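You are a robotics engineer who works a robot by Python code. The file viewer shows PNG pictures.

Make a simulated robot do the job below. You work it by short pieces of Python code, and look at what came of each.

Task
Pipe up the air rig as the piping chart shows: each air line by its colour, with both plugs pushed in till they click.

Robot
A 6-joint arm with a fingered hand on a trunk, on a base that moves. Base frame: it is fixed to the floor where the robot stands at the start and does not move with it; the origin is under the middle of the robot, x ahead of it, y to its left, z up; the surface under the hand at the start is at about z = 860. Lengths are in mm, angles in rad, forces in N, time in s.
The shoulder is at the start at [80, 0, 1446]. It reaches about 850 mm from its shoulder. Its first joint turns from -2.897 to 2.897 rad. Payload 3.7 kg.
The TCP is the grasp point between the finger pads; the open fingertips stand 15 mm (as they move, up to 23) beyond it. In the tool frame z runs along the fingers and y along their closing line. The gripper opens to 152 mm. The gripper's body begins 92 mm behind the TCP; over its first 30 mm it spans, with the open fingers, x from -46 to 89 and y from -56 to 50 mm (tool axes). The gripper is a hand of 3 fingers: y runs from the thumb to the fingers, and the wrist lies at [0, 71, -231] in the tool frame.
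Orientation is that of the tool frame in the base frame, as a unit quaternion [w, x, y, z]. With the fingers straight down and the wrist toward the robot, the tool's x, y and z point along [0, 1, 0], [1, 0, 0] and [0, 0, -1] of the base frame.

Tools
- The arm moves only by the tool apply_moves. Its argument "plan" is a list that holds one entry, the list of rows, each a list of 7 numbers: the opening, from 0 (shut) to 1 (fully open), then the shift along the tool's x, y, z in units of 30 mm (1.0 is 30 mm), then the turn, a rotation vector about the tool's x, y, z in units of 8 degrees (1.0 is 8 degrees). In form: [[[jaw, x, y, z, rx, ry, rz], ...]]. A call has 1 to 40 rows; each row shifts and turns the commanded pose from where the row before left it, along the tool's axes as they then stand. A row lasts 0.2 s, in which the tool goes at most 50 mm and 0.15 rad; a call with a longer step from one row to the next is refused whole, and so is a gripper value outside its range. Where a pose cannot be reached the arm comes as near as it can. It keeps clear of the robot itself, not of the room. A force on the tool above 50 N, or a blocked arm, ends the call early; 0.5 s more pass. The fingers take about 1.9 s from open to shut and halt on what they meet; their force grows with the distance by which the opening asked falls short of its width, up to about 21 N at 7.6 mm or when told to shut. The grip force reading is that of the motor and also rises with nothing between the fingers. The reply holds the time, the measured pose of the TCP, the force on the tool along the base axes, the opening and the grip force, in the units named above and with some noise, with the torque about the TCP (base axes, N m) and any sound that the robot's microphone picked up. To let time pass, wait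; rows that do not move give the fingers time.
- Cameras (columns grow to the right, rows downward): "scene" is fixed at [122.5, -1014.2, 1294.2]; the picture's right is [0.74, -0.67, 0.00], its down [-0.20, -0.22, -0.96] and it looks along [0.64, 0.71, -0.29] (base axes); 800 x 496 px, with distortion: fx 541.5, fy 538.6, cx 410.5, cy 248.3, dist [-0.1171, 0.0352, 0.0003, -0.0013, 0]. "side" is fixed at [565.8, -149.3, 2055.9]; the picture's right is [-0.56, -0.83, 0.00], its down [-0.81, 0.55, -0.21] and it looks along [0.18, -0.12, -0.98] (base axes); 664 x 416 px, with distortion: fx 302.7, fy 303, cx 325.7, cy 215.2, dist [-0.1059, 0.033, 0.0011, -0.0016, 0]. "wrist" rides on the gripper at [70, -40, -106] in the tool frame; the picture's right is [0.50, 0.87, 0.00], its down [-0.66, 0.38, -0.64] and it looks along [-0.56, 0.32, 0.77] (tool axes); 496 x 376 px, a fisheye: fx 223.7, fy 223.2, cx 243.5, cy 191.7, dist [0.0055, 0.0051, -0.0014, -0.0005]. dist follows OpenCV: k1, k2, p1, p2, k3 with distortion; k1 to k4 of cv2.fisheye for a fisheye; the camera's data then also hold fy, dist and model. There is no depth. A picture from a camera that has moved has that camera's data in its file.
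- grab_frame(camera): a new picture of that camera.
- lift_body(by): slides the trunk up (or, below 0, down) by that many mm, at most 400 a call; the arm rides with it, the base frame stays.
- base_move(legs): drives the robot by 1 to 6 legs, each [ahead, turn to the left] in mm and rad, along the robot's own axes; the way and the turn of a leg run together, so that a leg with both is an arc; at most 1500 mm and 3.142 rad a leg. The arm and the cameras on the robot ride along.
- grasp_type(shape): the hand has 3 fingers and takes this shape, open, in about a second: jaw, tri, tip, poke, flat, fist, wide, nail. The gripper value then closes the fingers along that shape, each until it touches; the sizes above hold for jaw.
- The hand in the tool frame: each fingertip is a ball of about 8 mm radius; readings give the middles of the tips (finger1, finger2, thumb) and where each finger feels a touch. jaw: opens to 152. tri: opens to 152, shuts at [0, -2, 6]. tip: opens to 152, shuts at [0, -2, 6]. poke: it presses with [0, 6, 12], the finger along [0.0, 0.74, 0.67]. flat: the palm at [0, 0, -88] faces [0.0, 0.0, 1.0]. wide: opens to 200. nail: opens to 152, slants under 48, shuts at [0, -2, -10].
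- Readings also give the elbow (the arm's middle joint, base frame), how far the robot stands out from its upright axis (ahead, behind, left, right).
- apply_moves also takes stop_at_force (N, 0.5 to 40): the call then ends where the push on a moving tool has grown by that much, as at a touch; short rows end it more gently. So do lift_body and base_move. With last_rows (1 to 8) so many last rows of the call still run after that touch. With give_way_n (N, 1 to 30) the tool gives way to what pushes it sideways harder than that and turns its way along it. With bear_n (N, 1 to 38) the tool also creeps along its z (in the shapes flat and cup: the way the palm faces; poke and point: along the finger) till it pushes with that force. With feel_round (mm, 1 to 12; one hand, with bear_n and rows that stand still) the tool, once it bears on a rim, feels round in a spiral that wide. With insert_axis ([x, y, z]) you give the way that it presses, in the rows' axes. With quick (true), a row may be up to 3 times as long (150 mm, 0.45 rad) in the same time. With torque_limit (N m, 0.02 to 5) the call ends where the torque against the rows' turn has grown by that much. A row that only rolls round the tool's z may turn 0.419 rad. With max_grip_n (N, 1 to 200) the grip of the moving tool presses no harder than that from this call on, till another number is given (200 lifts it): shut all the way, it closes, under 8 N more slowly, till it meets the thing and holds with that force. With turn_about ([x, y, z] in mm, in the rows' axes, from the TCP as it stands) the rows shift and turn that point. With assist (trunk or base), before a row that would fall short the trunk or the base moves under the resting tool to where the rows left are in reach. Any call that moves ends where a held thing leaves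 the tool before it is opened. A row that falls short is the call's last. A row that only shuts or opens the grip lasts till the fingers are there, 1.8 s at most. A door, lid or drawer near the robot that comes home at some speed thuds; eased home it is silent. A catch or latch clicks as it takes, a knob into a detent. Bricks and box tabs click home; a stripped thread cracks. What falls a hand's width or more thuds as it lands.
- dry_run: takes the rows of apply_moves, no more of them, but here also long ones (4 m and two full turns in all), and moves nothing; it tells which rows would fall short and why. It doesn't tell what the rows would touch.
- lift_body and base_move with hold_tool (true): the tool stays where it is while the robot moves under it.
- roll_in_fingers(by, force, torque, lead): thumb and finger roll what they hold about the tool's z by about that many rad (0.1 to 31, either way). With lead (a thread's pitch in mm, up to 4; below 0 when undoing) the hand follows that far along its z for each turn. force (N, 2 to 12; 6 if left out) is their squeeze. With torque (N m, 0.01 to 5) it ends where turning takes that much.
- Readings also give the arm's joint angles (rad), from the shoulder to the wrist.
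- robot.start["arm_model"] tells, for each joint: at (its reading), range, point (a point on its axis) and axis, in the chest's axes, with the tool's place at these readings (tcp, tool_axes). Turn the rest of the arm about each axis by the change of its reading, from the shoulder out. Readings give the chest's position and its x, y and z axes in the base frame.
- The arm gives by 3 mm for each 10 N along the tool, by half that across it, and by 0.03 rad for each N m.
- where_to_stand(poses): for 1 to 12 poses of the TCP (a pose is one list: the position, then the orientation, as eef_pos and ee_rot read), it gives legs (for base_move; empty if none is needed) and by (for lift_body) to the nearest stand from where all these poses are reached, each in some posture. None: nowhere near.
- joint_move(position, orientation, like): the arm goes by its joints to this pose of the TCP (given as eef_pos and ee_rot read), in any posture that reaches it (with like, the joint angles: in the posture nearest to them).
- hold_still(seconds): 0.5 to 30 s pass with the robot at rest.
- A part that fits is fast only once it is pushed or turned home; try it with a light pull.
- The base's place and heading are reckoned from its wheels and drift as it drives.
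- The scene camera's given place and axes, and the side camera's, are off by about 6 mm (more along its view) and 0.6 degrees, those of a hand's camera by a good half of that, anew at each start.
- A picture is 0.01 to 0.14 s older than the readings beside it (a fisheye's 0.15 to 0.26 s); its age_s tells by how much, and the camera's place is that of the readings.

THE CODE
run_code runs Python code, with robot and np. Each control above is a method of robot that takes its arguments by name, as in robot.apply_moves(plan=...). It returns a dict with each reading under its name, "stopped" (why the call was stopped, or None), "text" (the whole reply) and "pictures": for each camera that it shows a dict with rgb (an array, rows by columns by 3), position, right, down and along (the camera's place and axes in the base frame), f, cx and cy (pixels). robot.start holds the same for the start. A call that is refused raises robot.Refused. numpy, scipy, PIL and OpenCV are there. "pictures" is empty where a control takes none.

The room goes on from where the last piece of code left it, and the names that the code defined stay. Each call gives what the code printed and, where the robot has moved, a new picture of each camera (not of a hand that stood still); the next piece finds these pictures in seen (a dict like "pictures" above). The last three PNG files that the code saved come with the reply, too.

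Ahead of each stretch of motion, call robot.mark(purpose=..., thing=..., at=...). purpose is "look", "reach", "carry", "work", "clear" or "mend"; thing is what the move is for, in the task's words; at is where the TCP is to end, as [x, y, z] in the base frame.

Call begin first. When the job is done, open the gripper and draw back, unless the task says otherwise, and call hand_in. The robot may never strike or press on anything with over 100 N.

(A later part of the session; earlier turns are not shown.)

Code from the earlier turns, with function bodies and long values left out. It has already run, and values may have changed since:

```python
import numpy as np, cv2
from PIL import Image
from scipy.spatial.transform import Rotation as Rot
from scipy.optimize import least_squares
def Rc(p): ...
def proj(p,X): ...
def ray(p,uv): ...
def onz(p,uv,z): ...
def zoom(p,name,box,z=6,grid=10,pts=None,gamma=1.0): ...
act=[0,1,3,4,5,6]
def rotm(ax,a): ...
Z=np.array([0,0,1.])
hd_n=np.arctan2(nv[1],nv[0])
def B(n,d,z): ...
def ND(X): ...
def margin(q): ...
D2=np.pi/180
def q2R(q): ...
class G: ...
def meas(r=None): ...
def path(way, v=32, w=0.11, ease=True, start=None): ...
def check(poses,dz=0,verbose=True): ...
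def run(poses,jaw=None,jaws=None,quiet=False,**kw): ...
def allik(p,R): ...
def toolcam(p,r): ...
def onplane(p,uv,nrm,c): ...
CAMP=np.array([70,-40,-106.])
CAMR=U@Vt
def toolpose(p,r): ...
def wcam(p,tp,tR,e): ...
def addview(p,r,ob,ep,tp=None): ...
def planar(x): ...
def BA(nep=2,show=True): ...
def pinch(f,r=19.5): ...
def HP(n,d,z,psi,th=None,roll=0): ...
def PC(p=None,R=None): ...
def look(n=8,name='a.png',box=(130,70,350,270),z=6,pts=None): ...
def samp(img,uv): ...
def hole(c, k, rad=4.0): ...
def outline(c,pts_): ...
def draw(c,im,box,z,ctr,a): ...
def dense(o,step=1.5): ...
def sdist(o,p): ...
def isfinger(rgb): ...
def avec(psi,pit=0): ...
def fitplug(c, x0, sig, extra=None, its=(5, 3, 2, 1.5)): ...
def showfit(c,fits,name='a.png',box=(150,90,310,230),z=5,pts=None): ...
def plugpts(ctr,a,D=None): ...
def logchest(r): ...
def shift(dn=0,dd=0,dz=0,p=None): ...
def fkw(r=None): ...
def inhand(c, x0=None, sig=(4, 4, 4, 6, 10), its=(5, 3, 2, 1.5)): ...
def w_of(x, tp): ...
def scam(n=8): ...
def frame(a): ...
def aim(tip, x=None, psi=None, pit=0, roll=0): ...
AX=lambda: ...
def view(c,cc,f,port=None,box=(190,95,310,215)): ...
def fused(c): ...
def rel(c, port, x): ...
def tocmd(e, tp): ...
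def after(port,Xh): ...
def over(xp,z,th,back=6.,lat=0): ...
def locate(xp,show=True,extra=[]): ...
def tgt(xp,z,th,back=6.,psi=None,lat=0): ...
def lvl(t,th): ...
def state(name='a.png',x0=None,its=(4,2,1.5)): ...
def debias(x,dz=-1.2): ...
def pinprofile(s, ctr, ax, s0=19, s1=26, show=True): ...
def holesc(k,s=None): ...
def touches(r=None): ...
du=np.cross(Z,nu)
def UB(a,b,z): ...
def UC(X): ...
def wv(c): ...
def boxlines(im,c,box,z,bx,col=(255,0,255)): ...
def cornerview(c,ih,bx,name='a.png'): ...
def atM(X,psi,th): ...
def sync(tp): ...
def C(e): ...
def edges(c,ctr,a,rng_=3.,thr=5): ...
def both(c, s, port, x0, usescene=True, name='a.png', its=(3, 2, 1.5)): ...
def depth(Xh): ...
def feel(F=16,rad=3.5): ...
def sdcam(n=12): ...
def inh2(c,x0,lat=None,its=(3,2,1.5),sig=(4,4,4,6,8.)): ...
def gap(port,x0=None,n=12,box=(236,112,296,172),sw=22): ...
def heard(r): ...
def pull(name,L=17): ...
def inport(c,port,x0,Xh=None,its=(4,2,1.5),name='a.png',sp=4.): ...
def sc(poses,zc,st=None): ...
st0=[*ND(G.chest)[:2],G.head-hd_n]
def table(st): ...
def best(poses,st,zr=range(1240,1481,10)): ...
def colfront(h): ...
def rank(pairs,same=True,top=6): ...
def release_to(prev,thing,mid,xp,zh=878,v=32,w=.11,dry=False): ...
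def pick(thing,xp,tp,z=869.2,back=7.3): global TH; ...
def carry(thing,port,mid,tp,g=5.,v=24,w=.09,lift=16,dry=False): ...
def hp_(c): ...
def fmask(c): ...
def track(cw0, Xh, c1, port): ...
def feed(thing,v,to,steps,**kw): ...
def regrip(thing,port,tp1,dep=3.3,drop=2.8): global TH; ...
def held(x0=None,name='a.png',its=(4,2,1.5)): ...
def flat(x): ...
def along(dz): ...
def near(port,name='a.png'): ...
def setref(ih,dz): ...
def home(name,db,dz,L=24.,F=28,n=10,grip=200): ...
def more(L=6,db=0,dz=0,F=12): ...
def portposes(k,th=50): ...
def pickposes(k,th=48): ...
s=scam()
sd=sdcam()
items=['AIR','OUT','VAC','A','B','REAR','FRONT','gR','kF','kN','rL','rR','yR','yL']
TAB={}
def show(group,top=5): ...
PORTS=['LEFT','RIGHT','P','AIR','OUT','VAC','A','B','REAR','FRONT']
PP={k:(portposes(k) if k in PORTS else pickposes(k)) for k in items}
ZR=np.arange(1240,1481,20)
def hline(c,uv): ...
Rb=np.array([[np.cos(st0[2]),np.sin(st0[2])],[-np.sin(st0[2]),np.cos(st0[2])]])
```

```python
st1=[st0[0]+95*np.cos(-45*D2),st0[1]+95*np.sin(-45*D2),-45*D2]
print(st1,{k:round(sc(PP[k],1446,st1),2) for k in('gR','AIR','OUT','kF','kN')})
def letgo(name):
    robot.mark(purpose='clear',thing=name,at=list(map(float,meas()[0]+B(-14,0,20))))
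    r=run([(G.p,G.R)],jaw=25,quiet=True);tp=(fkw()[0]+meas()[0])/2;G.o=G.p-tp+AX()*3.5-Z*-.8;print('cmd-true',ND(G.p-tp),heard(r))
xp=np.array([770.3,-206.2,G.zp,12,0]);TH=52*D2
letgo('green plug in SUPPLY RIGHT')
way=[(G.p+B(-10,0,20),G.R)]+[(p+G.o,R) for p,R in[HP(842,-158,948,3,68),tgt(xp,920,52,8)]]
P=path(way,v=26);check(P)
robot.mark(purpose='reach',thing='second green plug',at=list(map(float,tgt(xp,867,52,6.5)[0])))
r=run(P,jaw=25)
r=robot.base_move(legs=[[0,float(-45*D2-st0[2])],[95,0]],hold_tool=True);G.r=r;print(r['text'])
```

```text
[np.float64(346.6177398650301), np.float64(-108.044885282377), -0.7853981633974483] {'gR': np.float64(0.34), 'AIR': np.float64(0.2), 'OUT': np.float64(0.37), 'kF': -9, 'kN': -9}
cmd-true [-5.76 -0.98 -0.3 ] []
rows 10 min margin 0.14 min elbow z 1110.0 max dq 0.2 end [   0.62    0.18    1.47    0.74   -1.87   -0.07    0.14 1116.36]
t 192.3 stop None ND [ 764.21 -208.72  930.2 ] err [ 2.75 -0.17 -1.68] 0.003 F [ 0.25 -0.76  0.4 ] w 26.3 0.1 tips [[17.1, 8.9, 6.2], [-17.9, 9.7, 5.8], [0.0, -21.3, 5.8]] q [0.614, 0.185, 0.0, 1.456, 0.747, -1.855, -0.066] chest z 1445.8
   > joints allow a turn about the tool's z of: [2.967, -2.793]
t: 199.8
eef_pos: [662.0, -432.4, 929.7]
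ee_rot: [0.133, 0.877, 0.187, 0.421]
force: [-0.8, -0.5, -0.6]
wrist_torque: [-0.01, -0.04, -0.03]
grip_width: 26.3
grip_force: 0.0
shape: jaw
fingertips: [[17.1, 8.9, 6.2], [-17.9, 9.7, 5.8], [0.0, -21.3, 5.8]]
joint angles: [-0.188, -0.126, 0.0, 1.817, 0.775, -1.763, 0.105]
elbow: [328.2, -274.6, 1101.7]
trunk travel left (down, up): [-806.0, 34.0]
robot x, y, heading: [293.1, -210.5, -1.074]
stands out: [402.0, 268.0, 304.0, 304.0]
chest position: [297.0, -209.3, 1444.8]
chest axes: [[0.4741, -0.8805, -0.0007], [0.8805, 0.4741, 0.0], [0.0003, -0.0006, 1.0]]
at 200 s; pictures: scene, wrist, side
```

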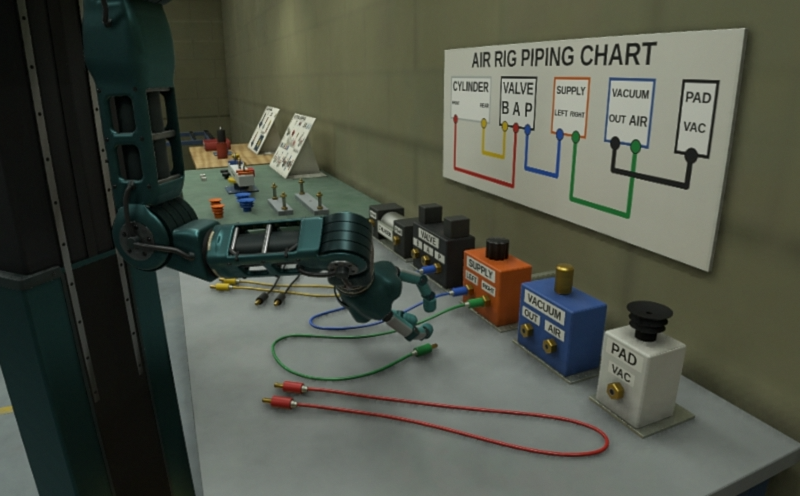

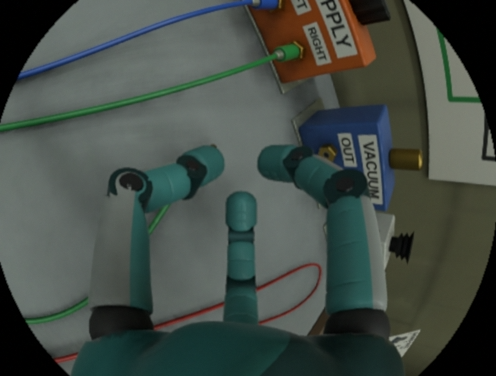

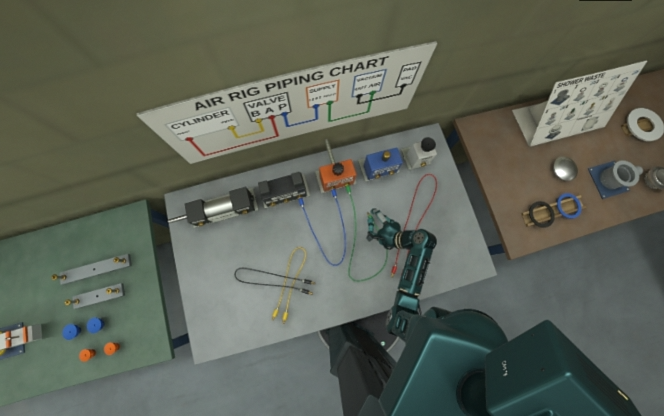

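```python
G.T=(np.eye(3),np.zeros(3))
def meas(r=None):
    r=r or G.r;return G.T[0]@np.array(r['eef_pos'])+G.T[1],G.T[0]@q2R(r['ee_rot'])
def toolpose(p,r):
    Rt=G.T[0]@Rc(p).T@CAMR;U,_,Vt=np.linalg.svd(Rt);Rt=U@Vt
    pe,Re=meas(r);Rm=Rot.from_matrix([Rt,Re]).mean().as_matrix()
    return (G.T[0]@p['position']+G.T[1]-Rm@CAMP+pe)/2,Rm
def chest(r=None): return G.chest.copy(),rotm(Z,G.head)
def cframe(): return chest()
def check(poses,dz=0,verbose=True):
    o,Rb=chest();o=o+dz*Z;q=np.array(G.r['joint angles']);out=[]
    for p,R in poses:
        qs=allik(Rb.T@(p-o),Rb.T@R)
        if not qs: out.append(np.full(8,np.nan));continue
        q=min(qs,key=lambda a:np.abs(a-q).sum());out.append(np.r_[q[act],margin(q),o[2]-343*np.cos(q[1]+.102)])
    out=np.array(out)
    if verbose:print('rows',len(out),'min margin',np.min(out[:,6]).round(2),'min elbow z',np.min(out[:,7]).round(0),'min q4',out[:,2].min().round(2),'max dq',np.abs(np.diff(out[:,:6],axis=0)).max().round(2) if len(out)>1 else 0,'end',out[-1,:6].round(2))
    return out
def rebase(z=None):
    r=G.r;c_=np.array(r['chest position']);b=r['robot x, y, heading'];ax=np.array(r['chest axes'])
    o=np.array([(c_[0]+b[0])/2,(c_[1]+b[1])/2,G.chest[2] if z is None else z]);G.chest=G.T[0]@o+G.T[1]
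    G.head=(b[2]+np.arctan2(ax[0,1],ax[0,0]))/2+np.arctan2(G.T[0][1,0],G.T[0][0,0]);print('chest',ND(G.chest),'heading',(G.head-hd_n)/D2,'fk-meas',ND(fkw()[0]-meas()[0]))
def applyT(dl,t,about):
    M=rotm(Z,dl);f=lambda p:M@(p-about)+about+t
    G.T=(M@G.T[0],f(G.T[1]));G.chest=f(G.chest);G.head+=dl;G.p=f(G.p);G.R=M@G.R
rebase();G.p,G.R=meas()
c=look(12,name=None);tp=fused(c);cw=wcam(c['raw'],*tp,G.we)
fits=[]
for k in('RIGHT',):
    x0=np.r_[ND(G.X[k]-AX()*14.3),.35,0];f=fitplug(cw,x0,np.array([8,8,.05,1,.05]),its=(6,4,2,1.5));fits.append(f);print(k,f[0]-x0)
a=showfit(cw,fits,None,(230,0,430,280),3.5,pts=np.array([G.X[k] for k in PORTS]+[UB(12,b,974.3) for b in(-95,35,-155,-285,-350,-430)]+[UB(12,b,863) for b in(-95,-155,-285,-350)]))
Image.fromarray(a).save('a.png')
```

```text
chest [ 346.02 -106.7  1446.  ] heading -43.32820066330902 fk-meas [-0.39 -0.99  1.74]
RIGHT [-5.43 -2.02 -0.    0.01  0.  ]
at 200 s; pictures: a.png
```

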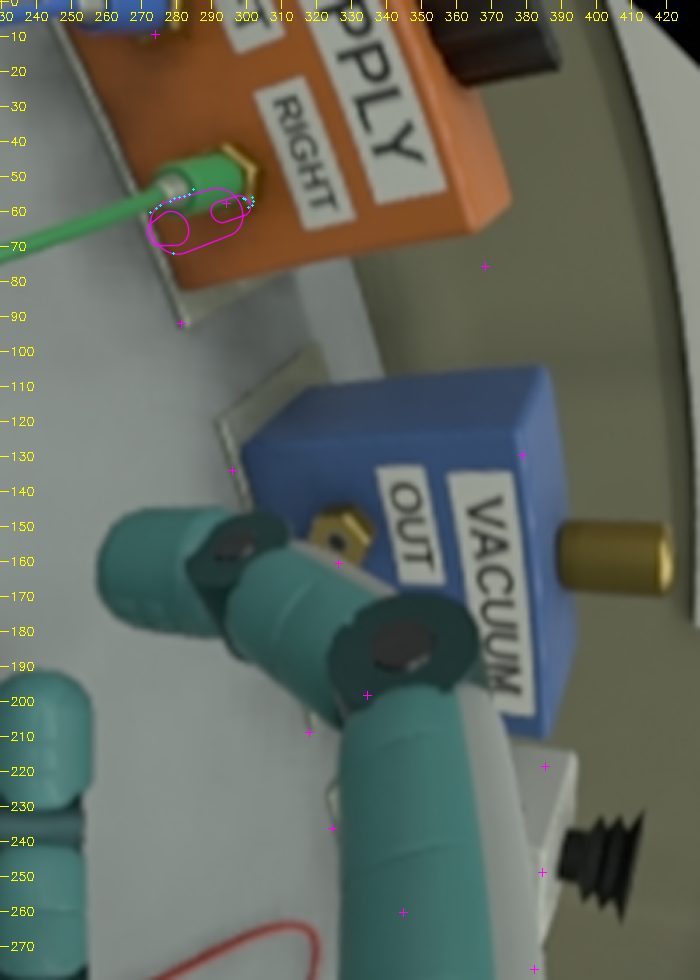

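```python
def register(c,obs,sd_=1.,st_=4.):
    tp=fused(c);o=G.chest.copy()
    def cam(x):M=rotm(Z,x[0]*D2);return wcam(c['raw'],M@(tp[0]-o)+o+B(x[1],x[2],0),M@tp[1],G.we)
    def res(x):k=cam(x);return np.r_[np.concatenate([(proj(k,X)[0]-uv)/.6 for X,uv in obs]),x/[sd_,st_,st_]]
    so=least_squares(res,np.zeros(3));print('yaw, dn, dd',so.x,'res',so.fun.round(1));applyT(so.x[0]*D2,B(so.x[1],so.x[2],0),o);print('chest',ND(G.chest),'heading',(G.head-hd_n)/D2)
uv,o_,s_=hole(cw,'OUT',9.5);print(uv,o_,s_)
x0=np.r_[ND(G.X['RIGHT']-AX()*14.3+du*9),.35,0];f=fitplug(cw,x0,np.array([8,8,.05,1,.05]),its=(3,2,1.5));print(f[0]-x0)
register(c,[(G.X['OUT'],uv),(G.X['RIGHT']-AX()*14.3,proj(cw,B(*f[0][:3]))[0])])
c=look(8,name=None);tp=fused(c);cw=wcam(c['raw'],*tp,G.we)
f=(np.r_[ND(G.X['RIGHT']-AX()*14.3),.35,0],[np.zeros((0,2))]*2,0)
a=showfit(cw,[f,(xp,[np.zeros((0,2))]*2,0)],None,(150,0,430,280),3,pts=np.array([G.X[k] for k in PORTS]+[UB(12,b,974.3) for b in(-95,35,-155,-285,-350,-430)]))
Image.fromarray(a).save('a.png');print(ND(PC(*tp)))
```

```text
[325.72 154.78] (np.float64(8.0), np.float64(1.25)) 118.84008
[ 7.2  -0.8   0.   -0.15  0.  ]
yaw, dn, dd [-0.09 -4.08 -6.2 ] res [ 0.9 -1.7 -1.7  2.1 -0.1 -1.  -1.6]
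chest [ 341.94 -112.91 1446.  ] heading -43.42192613194453
[ 758.8  -209.89  919.02]
at 200 s; pictures: a.png
```

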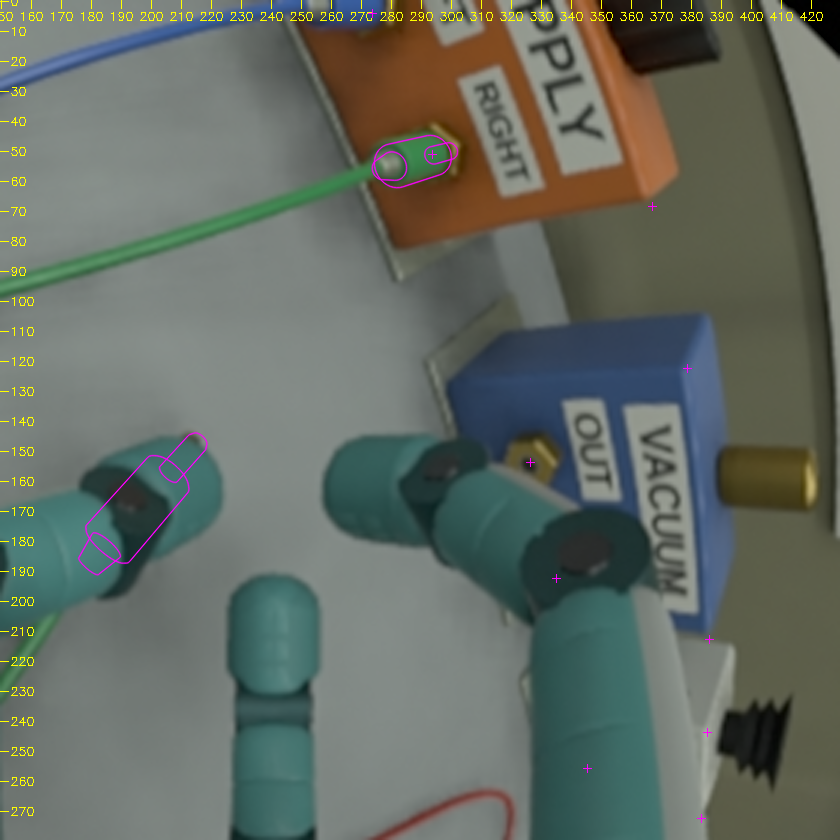

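```python
sync(tp)
P=path([C(tgt(xp,895,52,7,lat=1.07)),C(tgt(xp,877.5,52,6.5,lat=1.07))],v=14);check(P)
robot.mark(purpose='reach',thing='second green plug',at=list(map(float,tgt(xp,867,52,6.5)[0])))
r=run(P+[P[-1]],jaw=25)
xp,tp,cw=locate(xp)
for k in('OUT','AIR','VAC'):
    uv,o_,s_=hole(cw,k,6);print(k,uv,o_,s_)
zoom(cw,'b.png',(250,0,450,300),3,gamma=.7,pts=proj(cw,np.array([G.X[k] for k in PORTS])));
```

```text
rows 6 min margin 0.26 min elbow z 1103.0 min q4 1.64 max dq 0.05 end [-0.22 -0.11  1.64  0.76 -1.62  0.03]
t 201.5 stop None ND [ 765.66 -205.73  889.6 ] err [0.64 0.51 1.43] 0.004 F [0.28 0.09 0.  ] w 26.3 0.0 tips [[17.1, 8.9, 6.2], [-17.9, 9.7, 5.8], [0.0, -21.3, 5.8]] q [-0.216, -0.112, 0.0, 1.653, 0.756, -1.63, 0.024] chest z 1444.3
   > joints allow a turn about the tool's z of: [2.618, -2.967]
plug [ 768.87 -207.19  866.93   13.56   -0.  ] inliers 69 from pinch: ahead 5.0 left -1.5 up -11.8
OUT [356.21 158.87] (np.float64(-2.0), np.float64(0.5)) 153.84431
AIR [357.39 195.84] (np.float64(3.25), np.float64(-5.0)) 58.187363
VAC [367.64 262.22] (np.float64(3.25), np.float64(5.0)) 10.1325
at 202 s; pictures: scene, wrist, side, a.png, b.png
```

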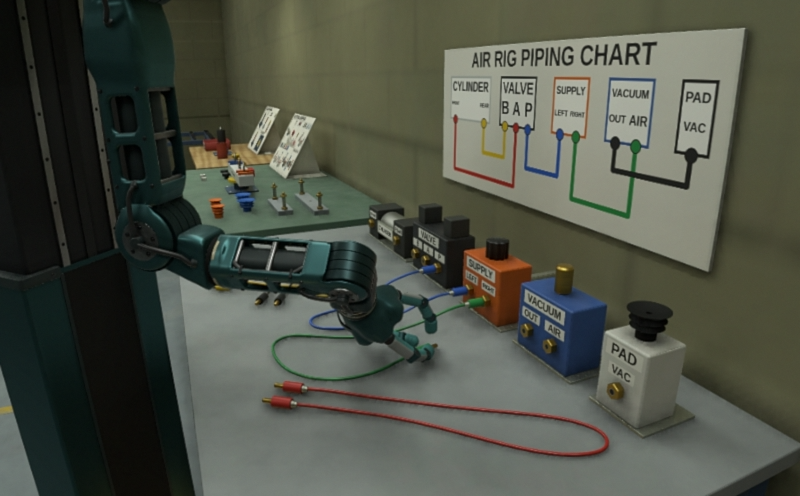

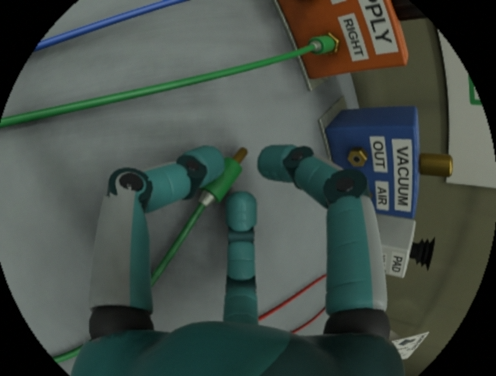

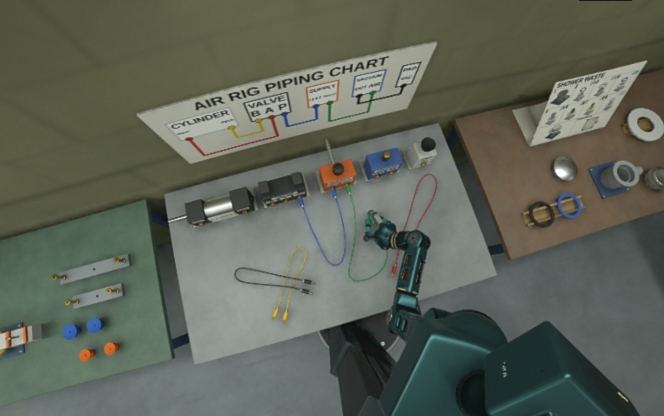

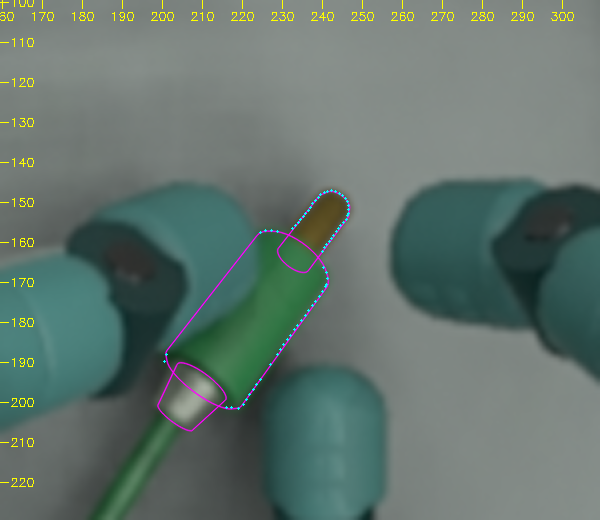

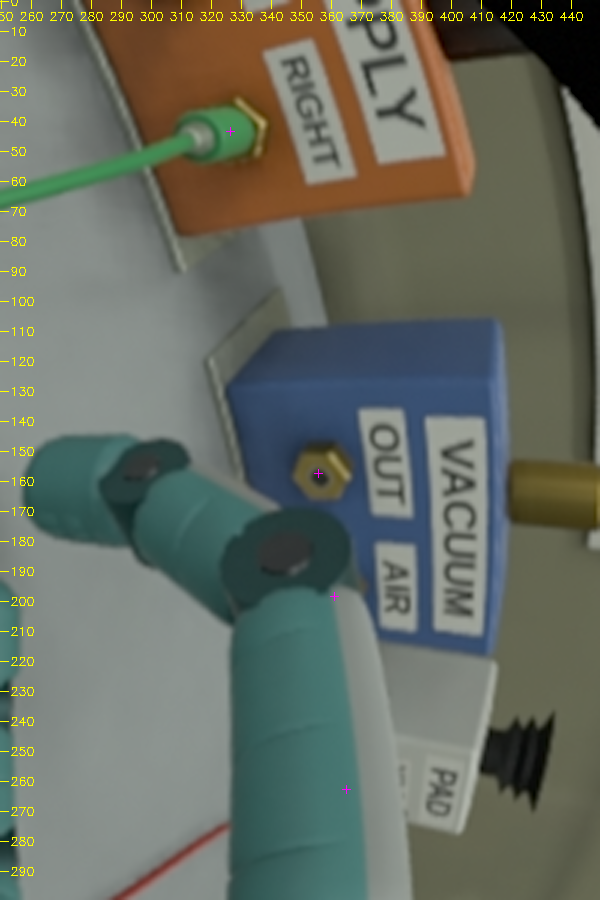

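```python
applyT(0,B(1.3,1.5,0),G.chest);xp,tp,cw=locate(xp+[1.3,1.5,0,0,0],show=False)
def pick(thing,xp,tp,th=52,back=6.8,zb=865.7,grip=6):
    global TH
    TH=th*D2;sync(tp)
    robot.mark(purpose='reach',thing=thing,at=list(map(float,tgt(xp,867,th,back)[0])))
    z0=PC(*tp)[2];zz=[z0-2.5,872,869.7,868.2,zb+1.2,zb+.5,zb];E=[C(tgt(xp,z,th,back,lat=1.07)) for z in zz]
    E[0]=((E[0][0]*2+G.p-Z*2.5)/3,E[0][1]);E+=[E[-1]]*4
    r=run(E,jaws=[25/152]*2+[21.7/152]*3+[0]*6,max_grip_n=grip,quiet=True)
    print('stop',r['stopped'],'F',ND(np.array(r['force'])),'w',r['grip_width'],r['grip_force'],'q',r['joint angles'])
    ih,tp=held([back,-1,-.8,0,0]);G.ih=ih;return ih,tp
def inh2(c,x0,lat=None,its=(3,2,1.5),sig=(4,4,4,6,8.)):
    lat=G.lat if lat is None else lat
    cc=wcam(c['raw'],*HP(0,0,0,0),G.we);tips_=np.array([lvl(t,TH/D2) for t in c['rd']['fingertips']]);mid=tips_[1:].mean(0)
    def ex(y):
        a=ND(avec(y[3]*D2,y[4]*D2));v=y[:3]+a*(mid[0]-y[0])/a[0];return [(v[1]-.4*mid[1]-lat)/.3]
    return cc,fitplug(cc,x0,np.array(sig),ex,its),tips_
ih,tp=pick('second green plug',xp,tp)
```

```text
plug [ 770.18 -205.68  866.93   13.54   -0.  ] inliers 68 from pinch: ahead 5.0 left -1.5 up -11.8
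stop None F [-0.06  2.09  6.4 ] w 17.7 6.2 q [-0.202, -0.091, 0.0, 1.587, 0.756, -1.63, -0.035]
ref [ 764.1  -205.16  868.1 ] in hand [ 5.47 -0.61 -0.75  0.67 -0.23] +- [0.38 0.27 0.42 0.69 1.04] -> axis z 867.38 pitch 0.1 tips [[12.2, -0.3, 15.5], [0.6, -13.2, 1.8], [-0.5, 15.2, 1.5]] touch [[16.8, 1.0, 8.3], [0.7, -7.3, 1.5], [0.3, 9.2, -0.7]]
at 204 s; pictures: scene, wrist, side, a.png
```

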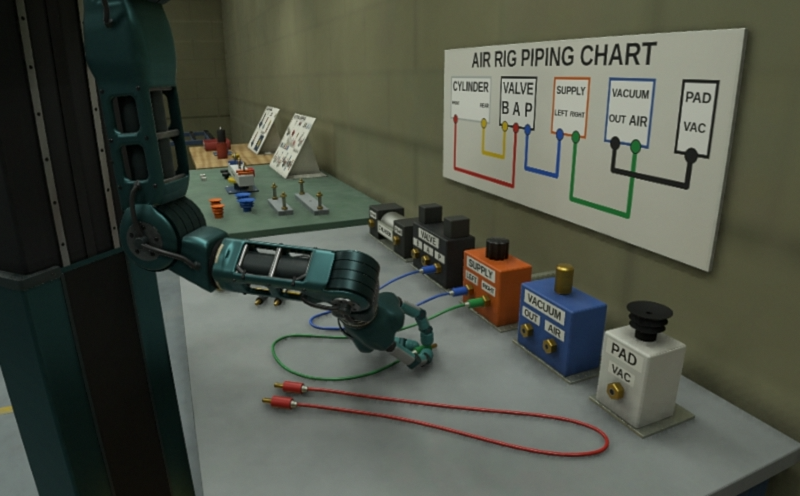

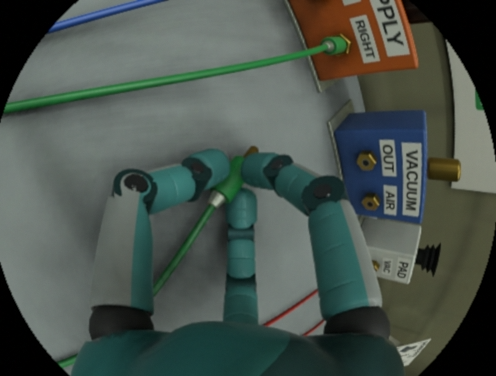

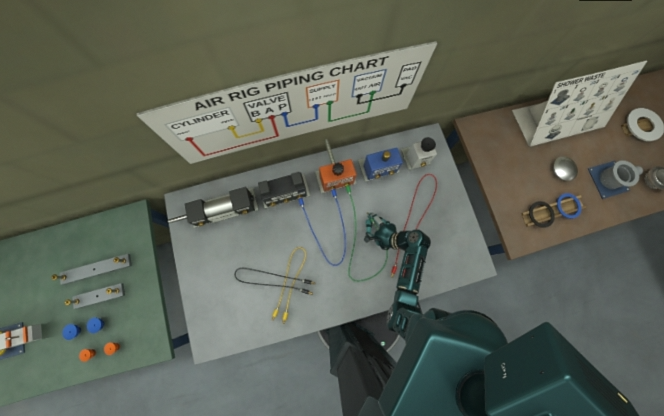

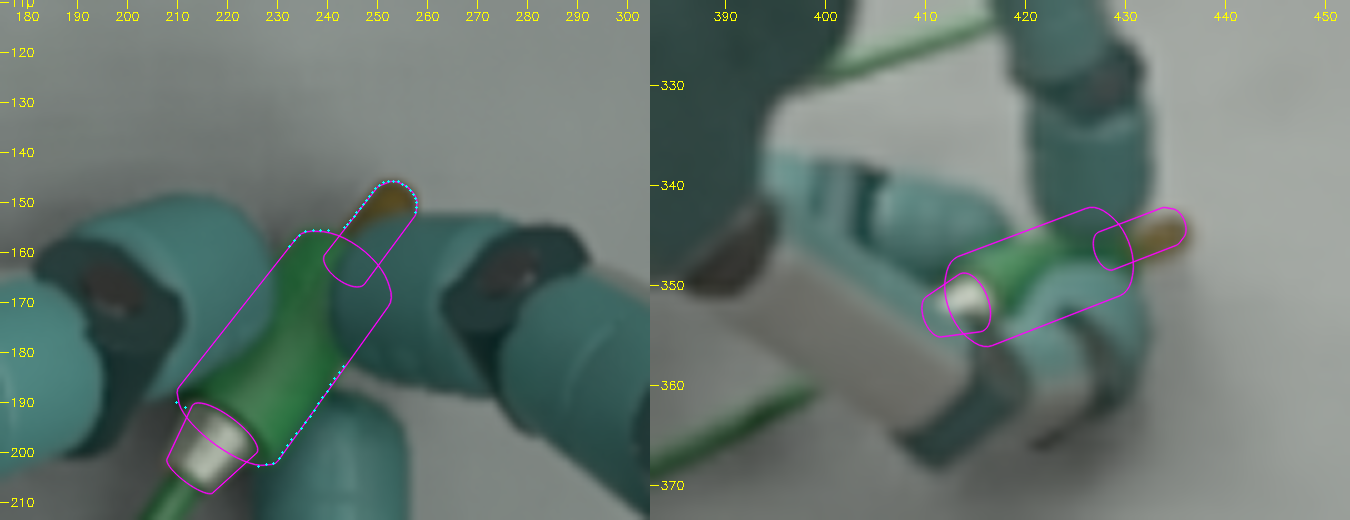

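```python
def carry(thing,port,mid,g=6.,v=24,w=.09,lift=16,dry=False):
    X=G.X[port];x=flat(G.ih);x[2]-=1.;x[1]=-1.07;e=aim(X-AX()*g,x);e1=aim(X-AX()*(g+16),x)
    way=([(G.p+Z*lift,G.R)] if lift else [])+[(p+G.off,R) for p,R in mid+[e1,e]]
    P=path(way,v=v,w=w);P=P[:-1]+[(P[-2][0]*.3+P[-1][0]*.7,P[-1][1]),P[-1],P[-1]];check(P)
    if dry:return P
    robot.mark(purpose='carry',thing=thing,at=list(map(float,e[0])))
    r=run(P,quiet=True);print('stop',r['stopped'],heard(r),'F',ND(np.array(r['force'])),'w',r['grip_width'],r['grip_force'],'q',r['joint angles']);return r
def gap2(port):
    ih,Xh,tp=gap(port,box=(225,115,290,180));c,s,cw,ct,ax,Xh,tp=G.last
    print(np.round(pinprofile(s,ct+G.X[port]-Xh,ax,19,26,show=False),2),[lvl(t,TH/D2).round(1).tolist() for t in G.r['fingertips']]);return ih
r=carry('second green plug to VACUUM AIR','AIR',[HP(795,-262,912,4,52)])
ih=gap2('AIR')
```

```text
rows 13 min margin 0.33 min elbow z 1103.0 min q4 1.25 max dq 0.1 end [-0.14  0.29  1.25  0.76 -1.54  0.13]
stop stopped in row 4: the held thing left the tool; the commanded pose is now the measured one [] F [ 0.31 -0.63  0.2 ] w 5.5 0.0 q [-0.204, -0.101, 0.0, 1.684, 0.756, -1.674, 0.056]
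hole [3.75 0.75] 141 Xh-map [1.76 2.32 0.  ] 
ih [ 5.46 -1.01 -1.81 -0.61  2.57] [4.   0.39 3.04 4.59 6.72] f1 [10.12  0.05 11.17] 
tip-hole [-118.58  128.79  -15.83] yaw,pitch [10.8  2.3] z of 3 readings [900.6 900.9 899.2]
[3.79 0.2 ] [[10.1, 0.0, 11.2], [2.1, -10.5, 2.6], [2.2, 10.9, 2.4]]
at 205 s; pictures: scene, wrist, side, a.png
```

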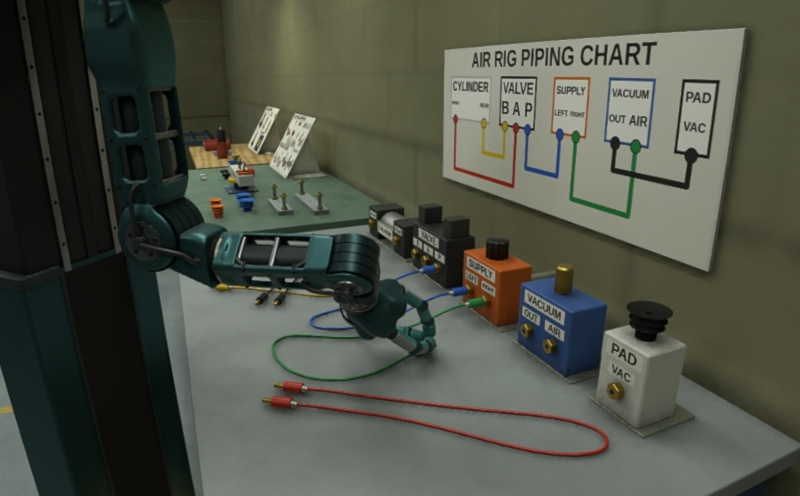

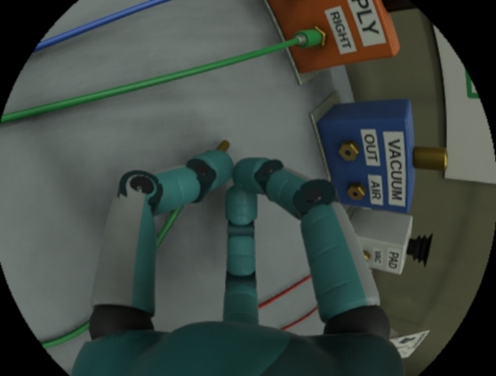

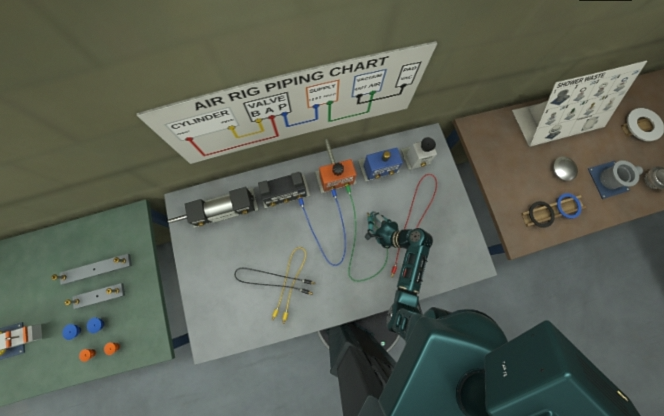

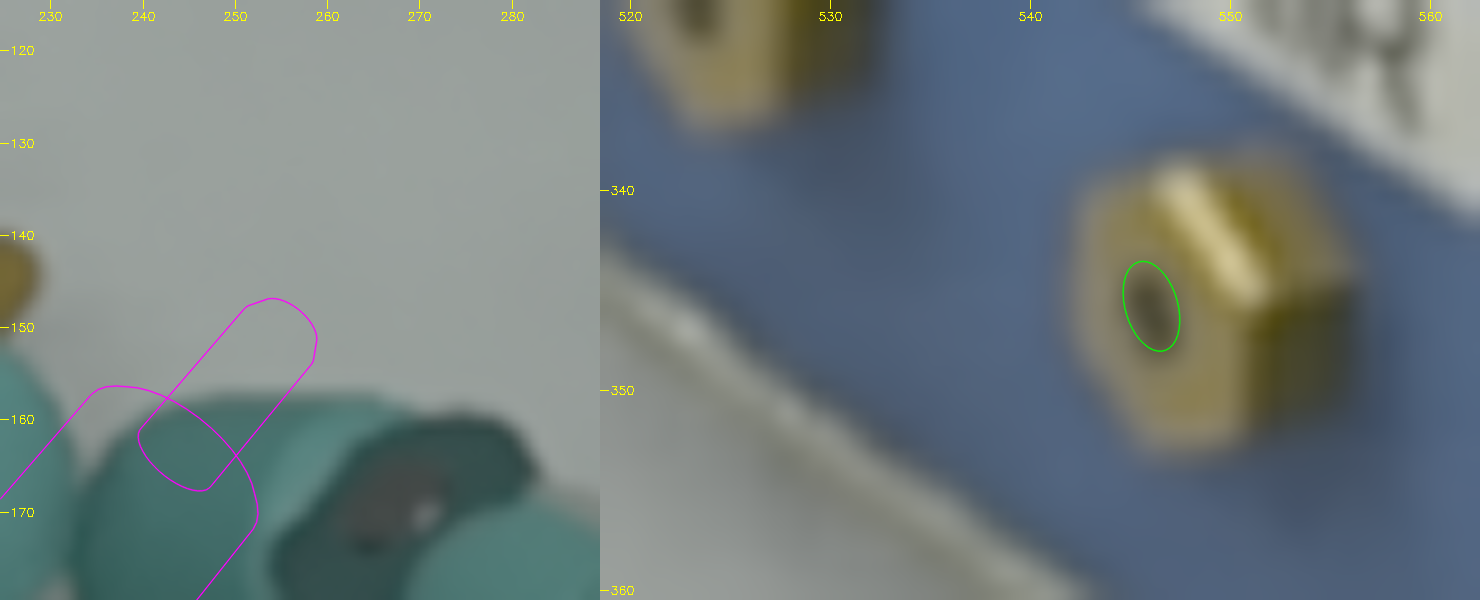

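```python
c=look(name=None);tp=fused(c);sync(tp)
robot.mark(purpose='mend',thing='second green plug',at=list(map(float,tgt(xp,867,52,6.5)[0])))
P=path([C(tgt(xp,878,52,6.8,lat=1.07))],v=6,w=.05)
r=run(P+[P[-1]],jaw=25)
xp,tp,cw=locate(xp)
```

```text
t 206.6 stop None ND [ 765.09 -205.9   888.9 ] err [-0.27 -0.06 -1.04] 0.005 F [-0.41 -0.03  0.1 ] w 23.9 0.0 tips [[18.3, 10.3, 6.9], [-17.7, 9.6, 7.1], [0.1, -21.9, 6.1]] q [-0.199, -0.101, 0.0, 1.641, 0.752, -1.658, 0.0] chest z 1446.0
   > joints allow a turn about the tool's z of: [2.793, -2.967]
plug [ 768.48 -205.76  866.93   15.39   -0.  ] inliers 71 from pinch: ahead 5.8 left -0.0 up -10.9
at 207 s; pictures: scene, wrist, side, a.png
```

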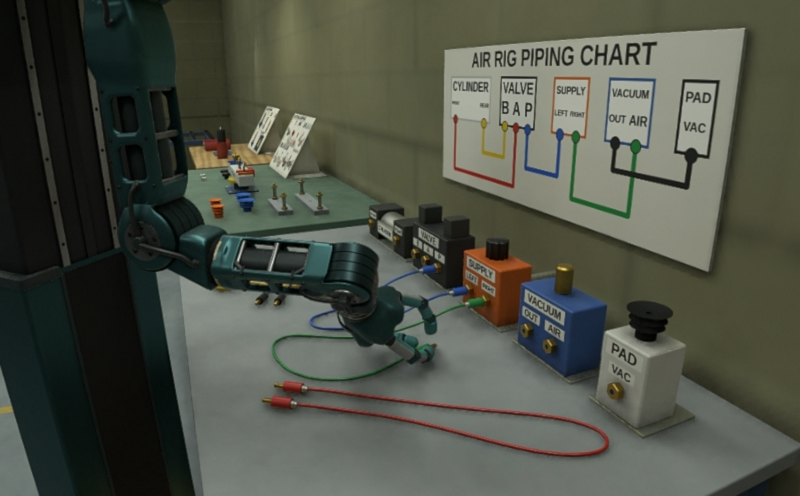

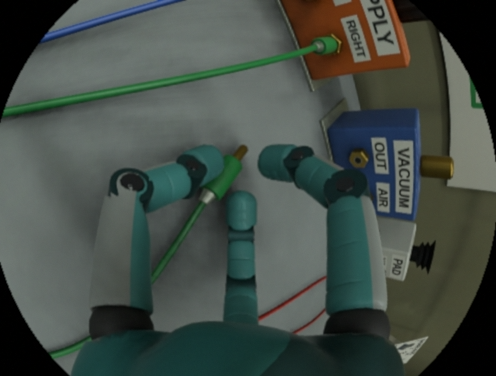

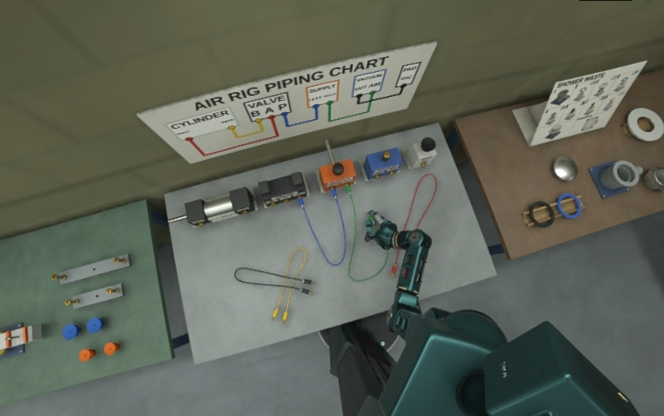

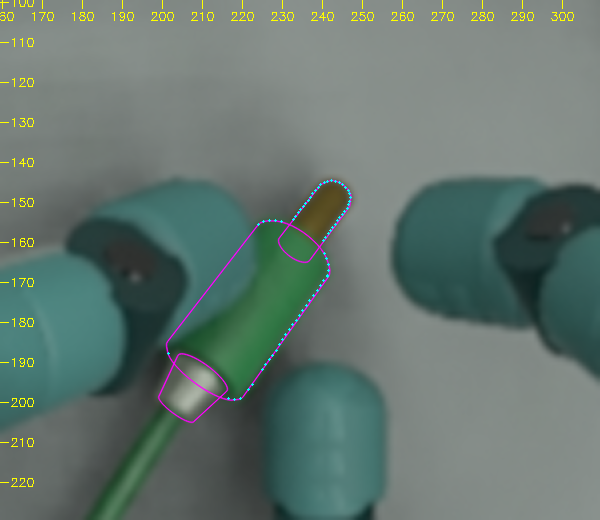

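```python
def pick(thing,xp,tp,th=54,back=7,grip=6,purpose='reach',sink=.3):
    global TH
    TH=th*D2;sync(tp)
    robot.mark(purpose=purpose,thing=thing,at=list(map(float,tgt(xp,868,th,back)[0])))
    z0=PC(*tp)[2];zz=[z0-2.5,872.5,870.6,869.6,868.8,868.1,867.4,866.7,866];E=[C(tgt(xp,z,th,back,lat=1.07)) for z in zz]
    E[0]=((E[0][0]*2+G.p-Z*2.5)/3,E[0][1])
    r=run(E,jaws=[25/152]*2+[21.7/152]*7,stop_at_force=1.8,quiet=True)
    print('touch-down',r['stopped'] and r['stopped'][:17],'F',ND(np.array(r['force'])),'ref',ND(PC(*fkw())),ND(PC(*meas())))
    if r['stopped']:G.off=np.zeros(3);G.offR=np.eye(3)
    if (PC(*fkw())[2]+PC(*meas())[2])/2>871:print('too high');return None,None
    e=shift(0,0,-sink if r['stopped'] else 0)
    r=run([e]*6,jaw=0,max_grip_n=grip,quiet=True)
    print('F',[l for l in r['text'].split('\n') if l.startswith('mean')],'w',r['grip_width'],r['grip_force'],'q',r['joint angles'])
    ih,tp=held([back,-1,-1.2,0,0]);G.ih=ih;return ih,tp
ih,tp=pick('second green plug',xp,tp,purpose='mend')
```

```text
touch-down stopped in row 7: F [0.16 0.47 1.2 ] ref [ 760.95 -206.77  869.98] [ 761.3  -205.78  870.28]
F ['mean force: [0.27, 0.18, 1.25]'] w 12.9 4.1 q [-0.173, -0.096, 0.0, 1.58, 0.763, -1.644, -0.108]
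ref [ 761.12 -206.38  869.47] in hand [ 7.86 -1.19 -2.69  0.02 -0.31] +- [0.47 0.27 0.43 0.71 1.1 ] -> axis z 866.79 pitch -0.2 tips [[8.6, 0.6, 13.9], [0.9, -13.8, 1.6], [0.5, 13.3, 1.4]] touch [[11.8, 0.3, 5.8], [1.7, -8.5, -0.2], [1.5, 8.0, -0.4]]
at 210 s; pictures: scene, wrist, side, a.png
```

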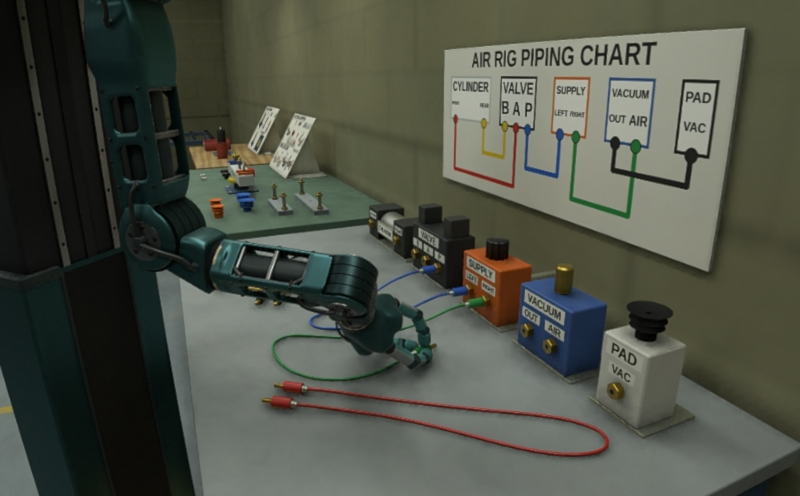

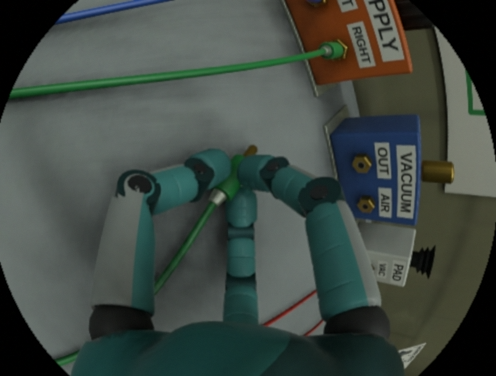

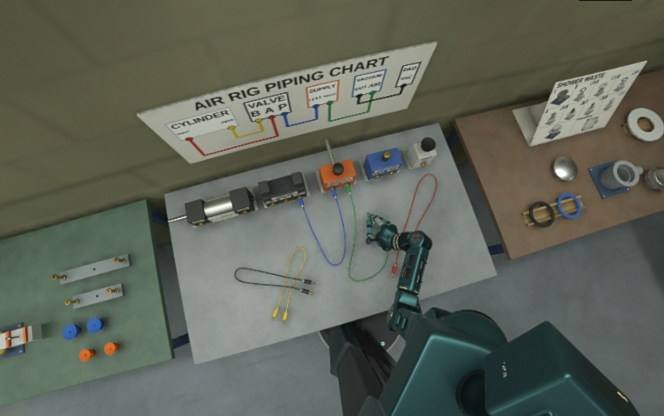

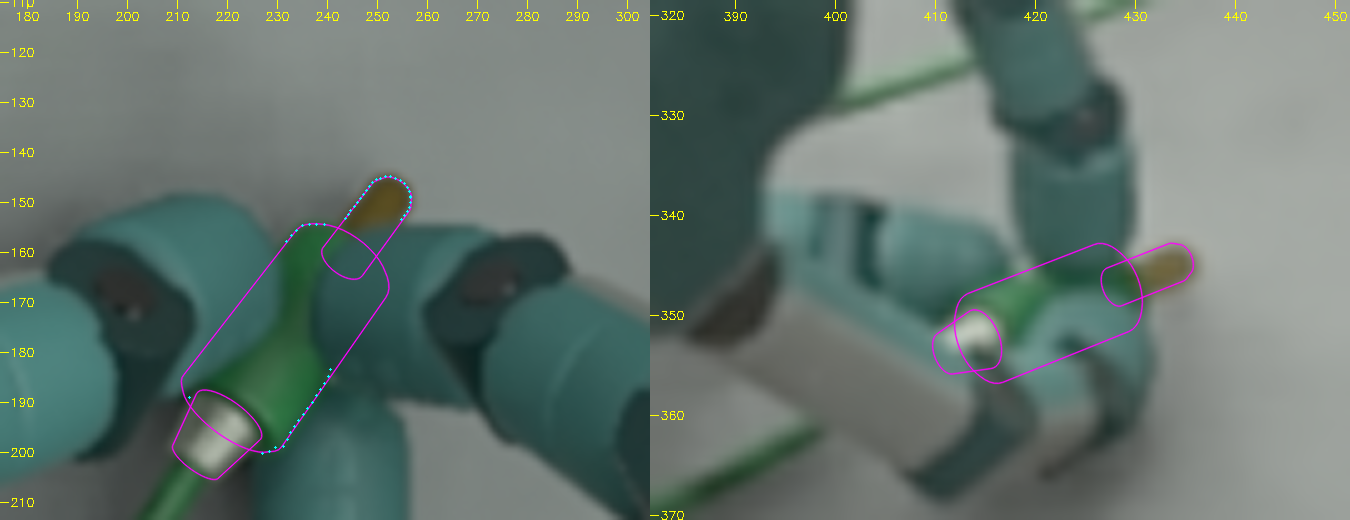

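```python
p0=G.p.copy()
r=run([(p0-Z*z,G.R) for z in(.5,1.4,2.2,2.2)],jaw=0,max_grip_n=1.5,quiet=True);print(ND(np.array(r['force'])),r['grip_force'],ND(PC(*fkw())))
r=run([(p0-Z*z,G.R) for z in(1.7,1.4,1.4,1.4,1.4)],jaw=0,max_grip_n=6,quiet=True)
print('F',[l for l in r['text'].split('\n') if l.startswith('mean')],'w',r['grip_width'],r['grip_force'])
ih,tp=held([7.5,-1,-1.5,0,0]);G.ih=ih
```

```text
[-0.85 -0.28  4.  ] 1.6 [ 762.03 -207.36  869.09]
F ['mean force: [-0.1, 0.74, 3.67]'] w 13.0 5.9
ref [ 761.78 -206.15  868.98] in hand [ 7.59 -1.15 -1.95 -0.03 -1.28] +- [0.41 0.27 0.43 0.66 0.99] -> axis z 867.07 pitch -1.0 tips [[9.1, 0.4, 13.5], [1.0, -13.7, 1.4], [0.5, 13.3, 1.4]] touch [[13.4, -0.2, 6.3], [0.6, -7.5, 0.2], [0.3, 7.6, 0.9]]
at 213 s; pictures: scene, wrist, side, a.png
```

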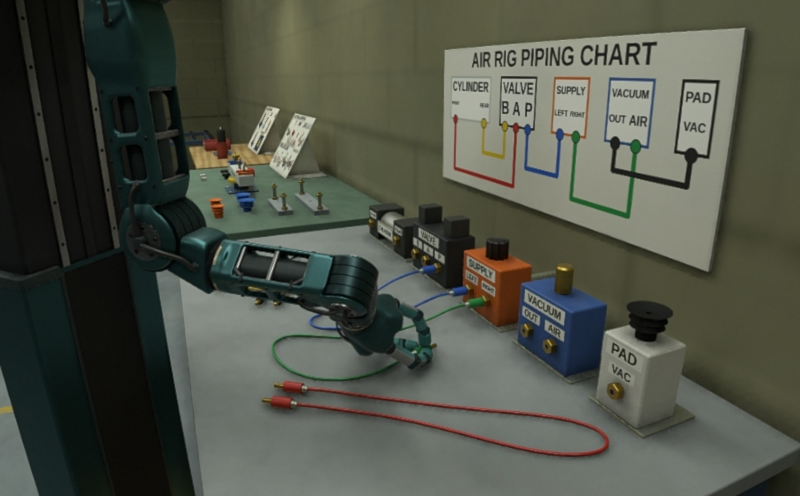

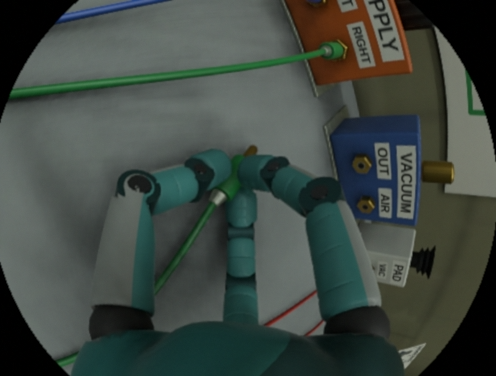

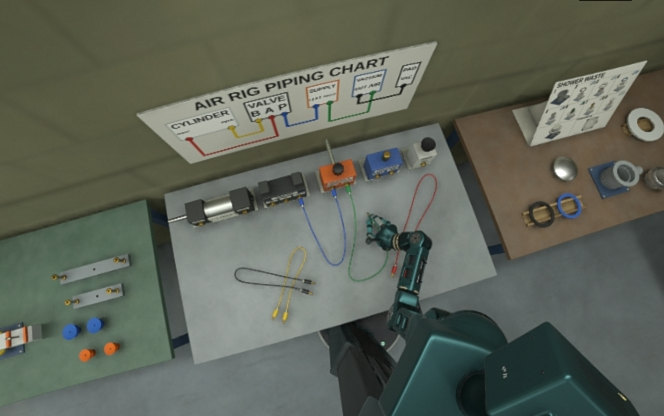

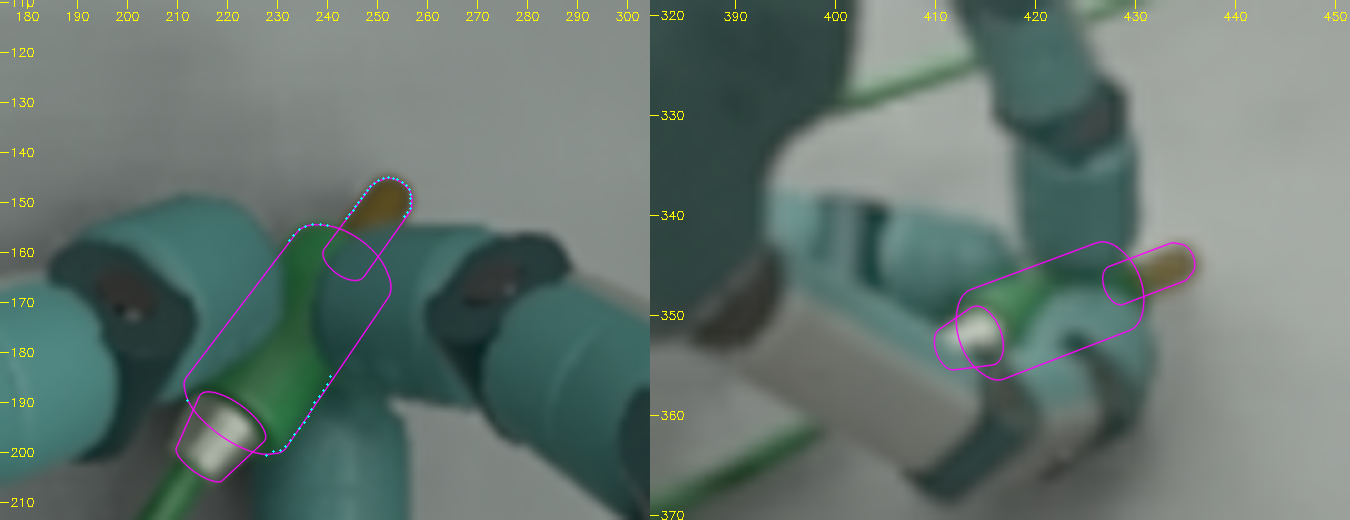

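```python
def carry(thing,port,mid,tp,g=6.,v=24,w=.09,lift=16,dry=False,pre=1.3):
    X=G.X[port];x=flat(G.ih);x[2]-=.7;x[1]=-1.07;e=aim(X-AX()*g,x);e1=aim(X-AX()*(g+16),x);o=G.p-tp[0]+Z*pre
    P0=[shift(0,0,1.5),shift(0,0,4)] if lift else []
    way=([(G.p+Z*lift,G.R)] if lift else [])+[(p+o,R) for p,R in mid+[e1,e]]
    P=P0+path(way,v=v,w=w,start=P0[-1] if lift else None);P=P[:-1]+[(P[-2][0]*.3+P[-1][0]*.7,P[-1][1]),P[-1],P[-1]];check(P)
    if dry:return P
    robot.mark(purpose='carry',thing=thing,at=list(map(float,e[0])))
    r=run(P,quiet=True);print('stop',r['stopped'],heard(r),'F',ND(np.array(r['force'])),'w',r['grip_width'],r['grip_force'],'q',r['joint angles']);return r
r=carry('second green plug to VACUUM AIR','AIR',[HP(795,-262,912,4,54)],tp)
if not r['stopped']:ih=gap2('AIR')
```

```text
rows 15 min margin 0.33 min elbow z 1103.0 min q4 1.28 max dq 0.09 end [-0.12  0.26  1.28  0.78 -1.53  0.1 ]
stop None [] F [-0.35 -0.22  0.4 ] w 12.0 5.0 q [-0.122, 0.271, 0.0, 1.262, 0.78, -1.525, 0.094]
hole [1.75 0.75] 162 Xh-map [0.71 1.26 0.  ] 
ih [ 6.45 -0.56 -2.27  5.1   2.16] [0.47 0.26 0.42 0.94 1.38] f1 [ 8.03  0.19 12.07] 
tip-hole [-7.71  1.33 -0.54] yaw,pitch [4.2 2. ] z of 3 readings [917.  915.4 915.6]
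[-2.67 -4.57] [[8.0, 0.2, 12.1], [1.4, -12.7, 2.1], [1.6, 13.3, 1.4]]
at 216 s; pictures: scene, wrist, side, a.png
```

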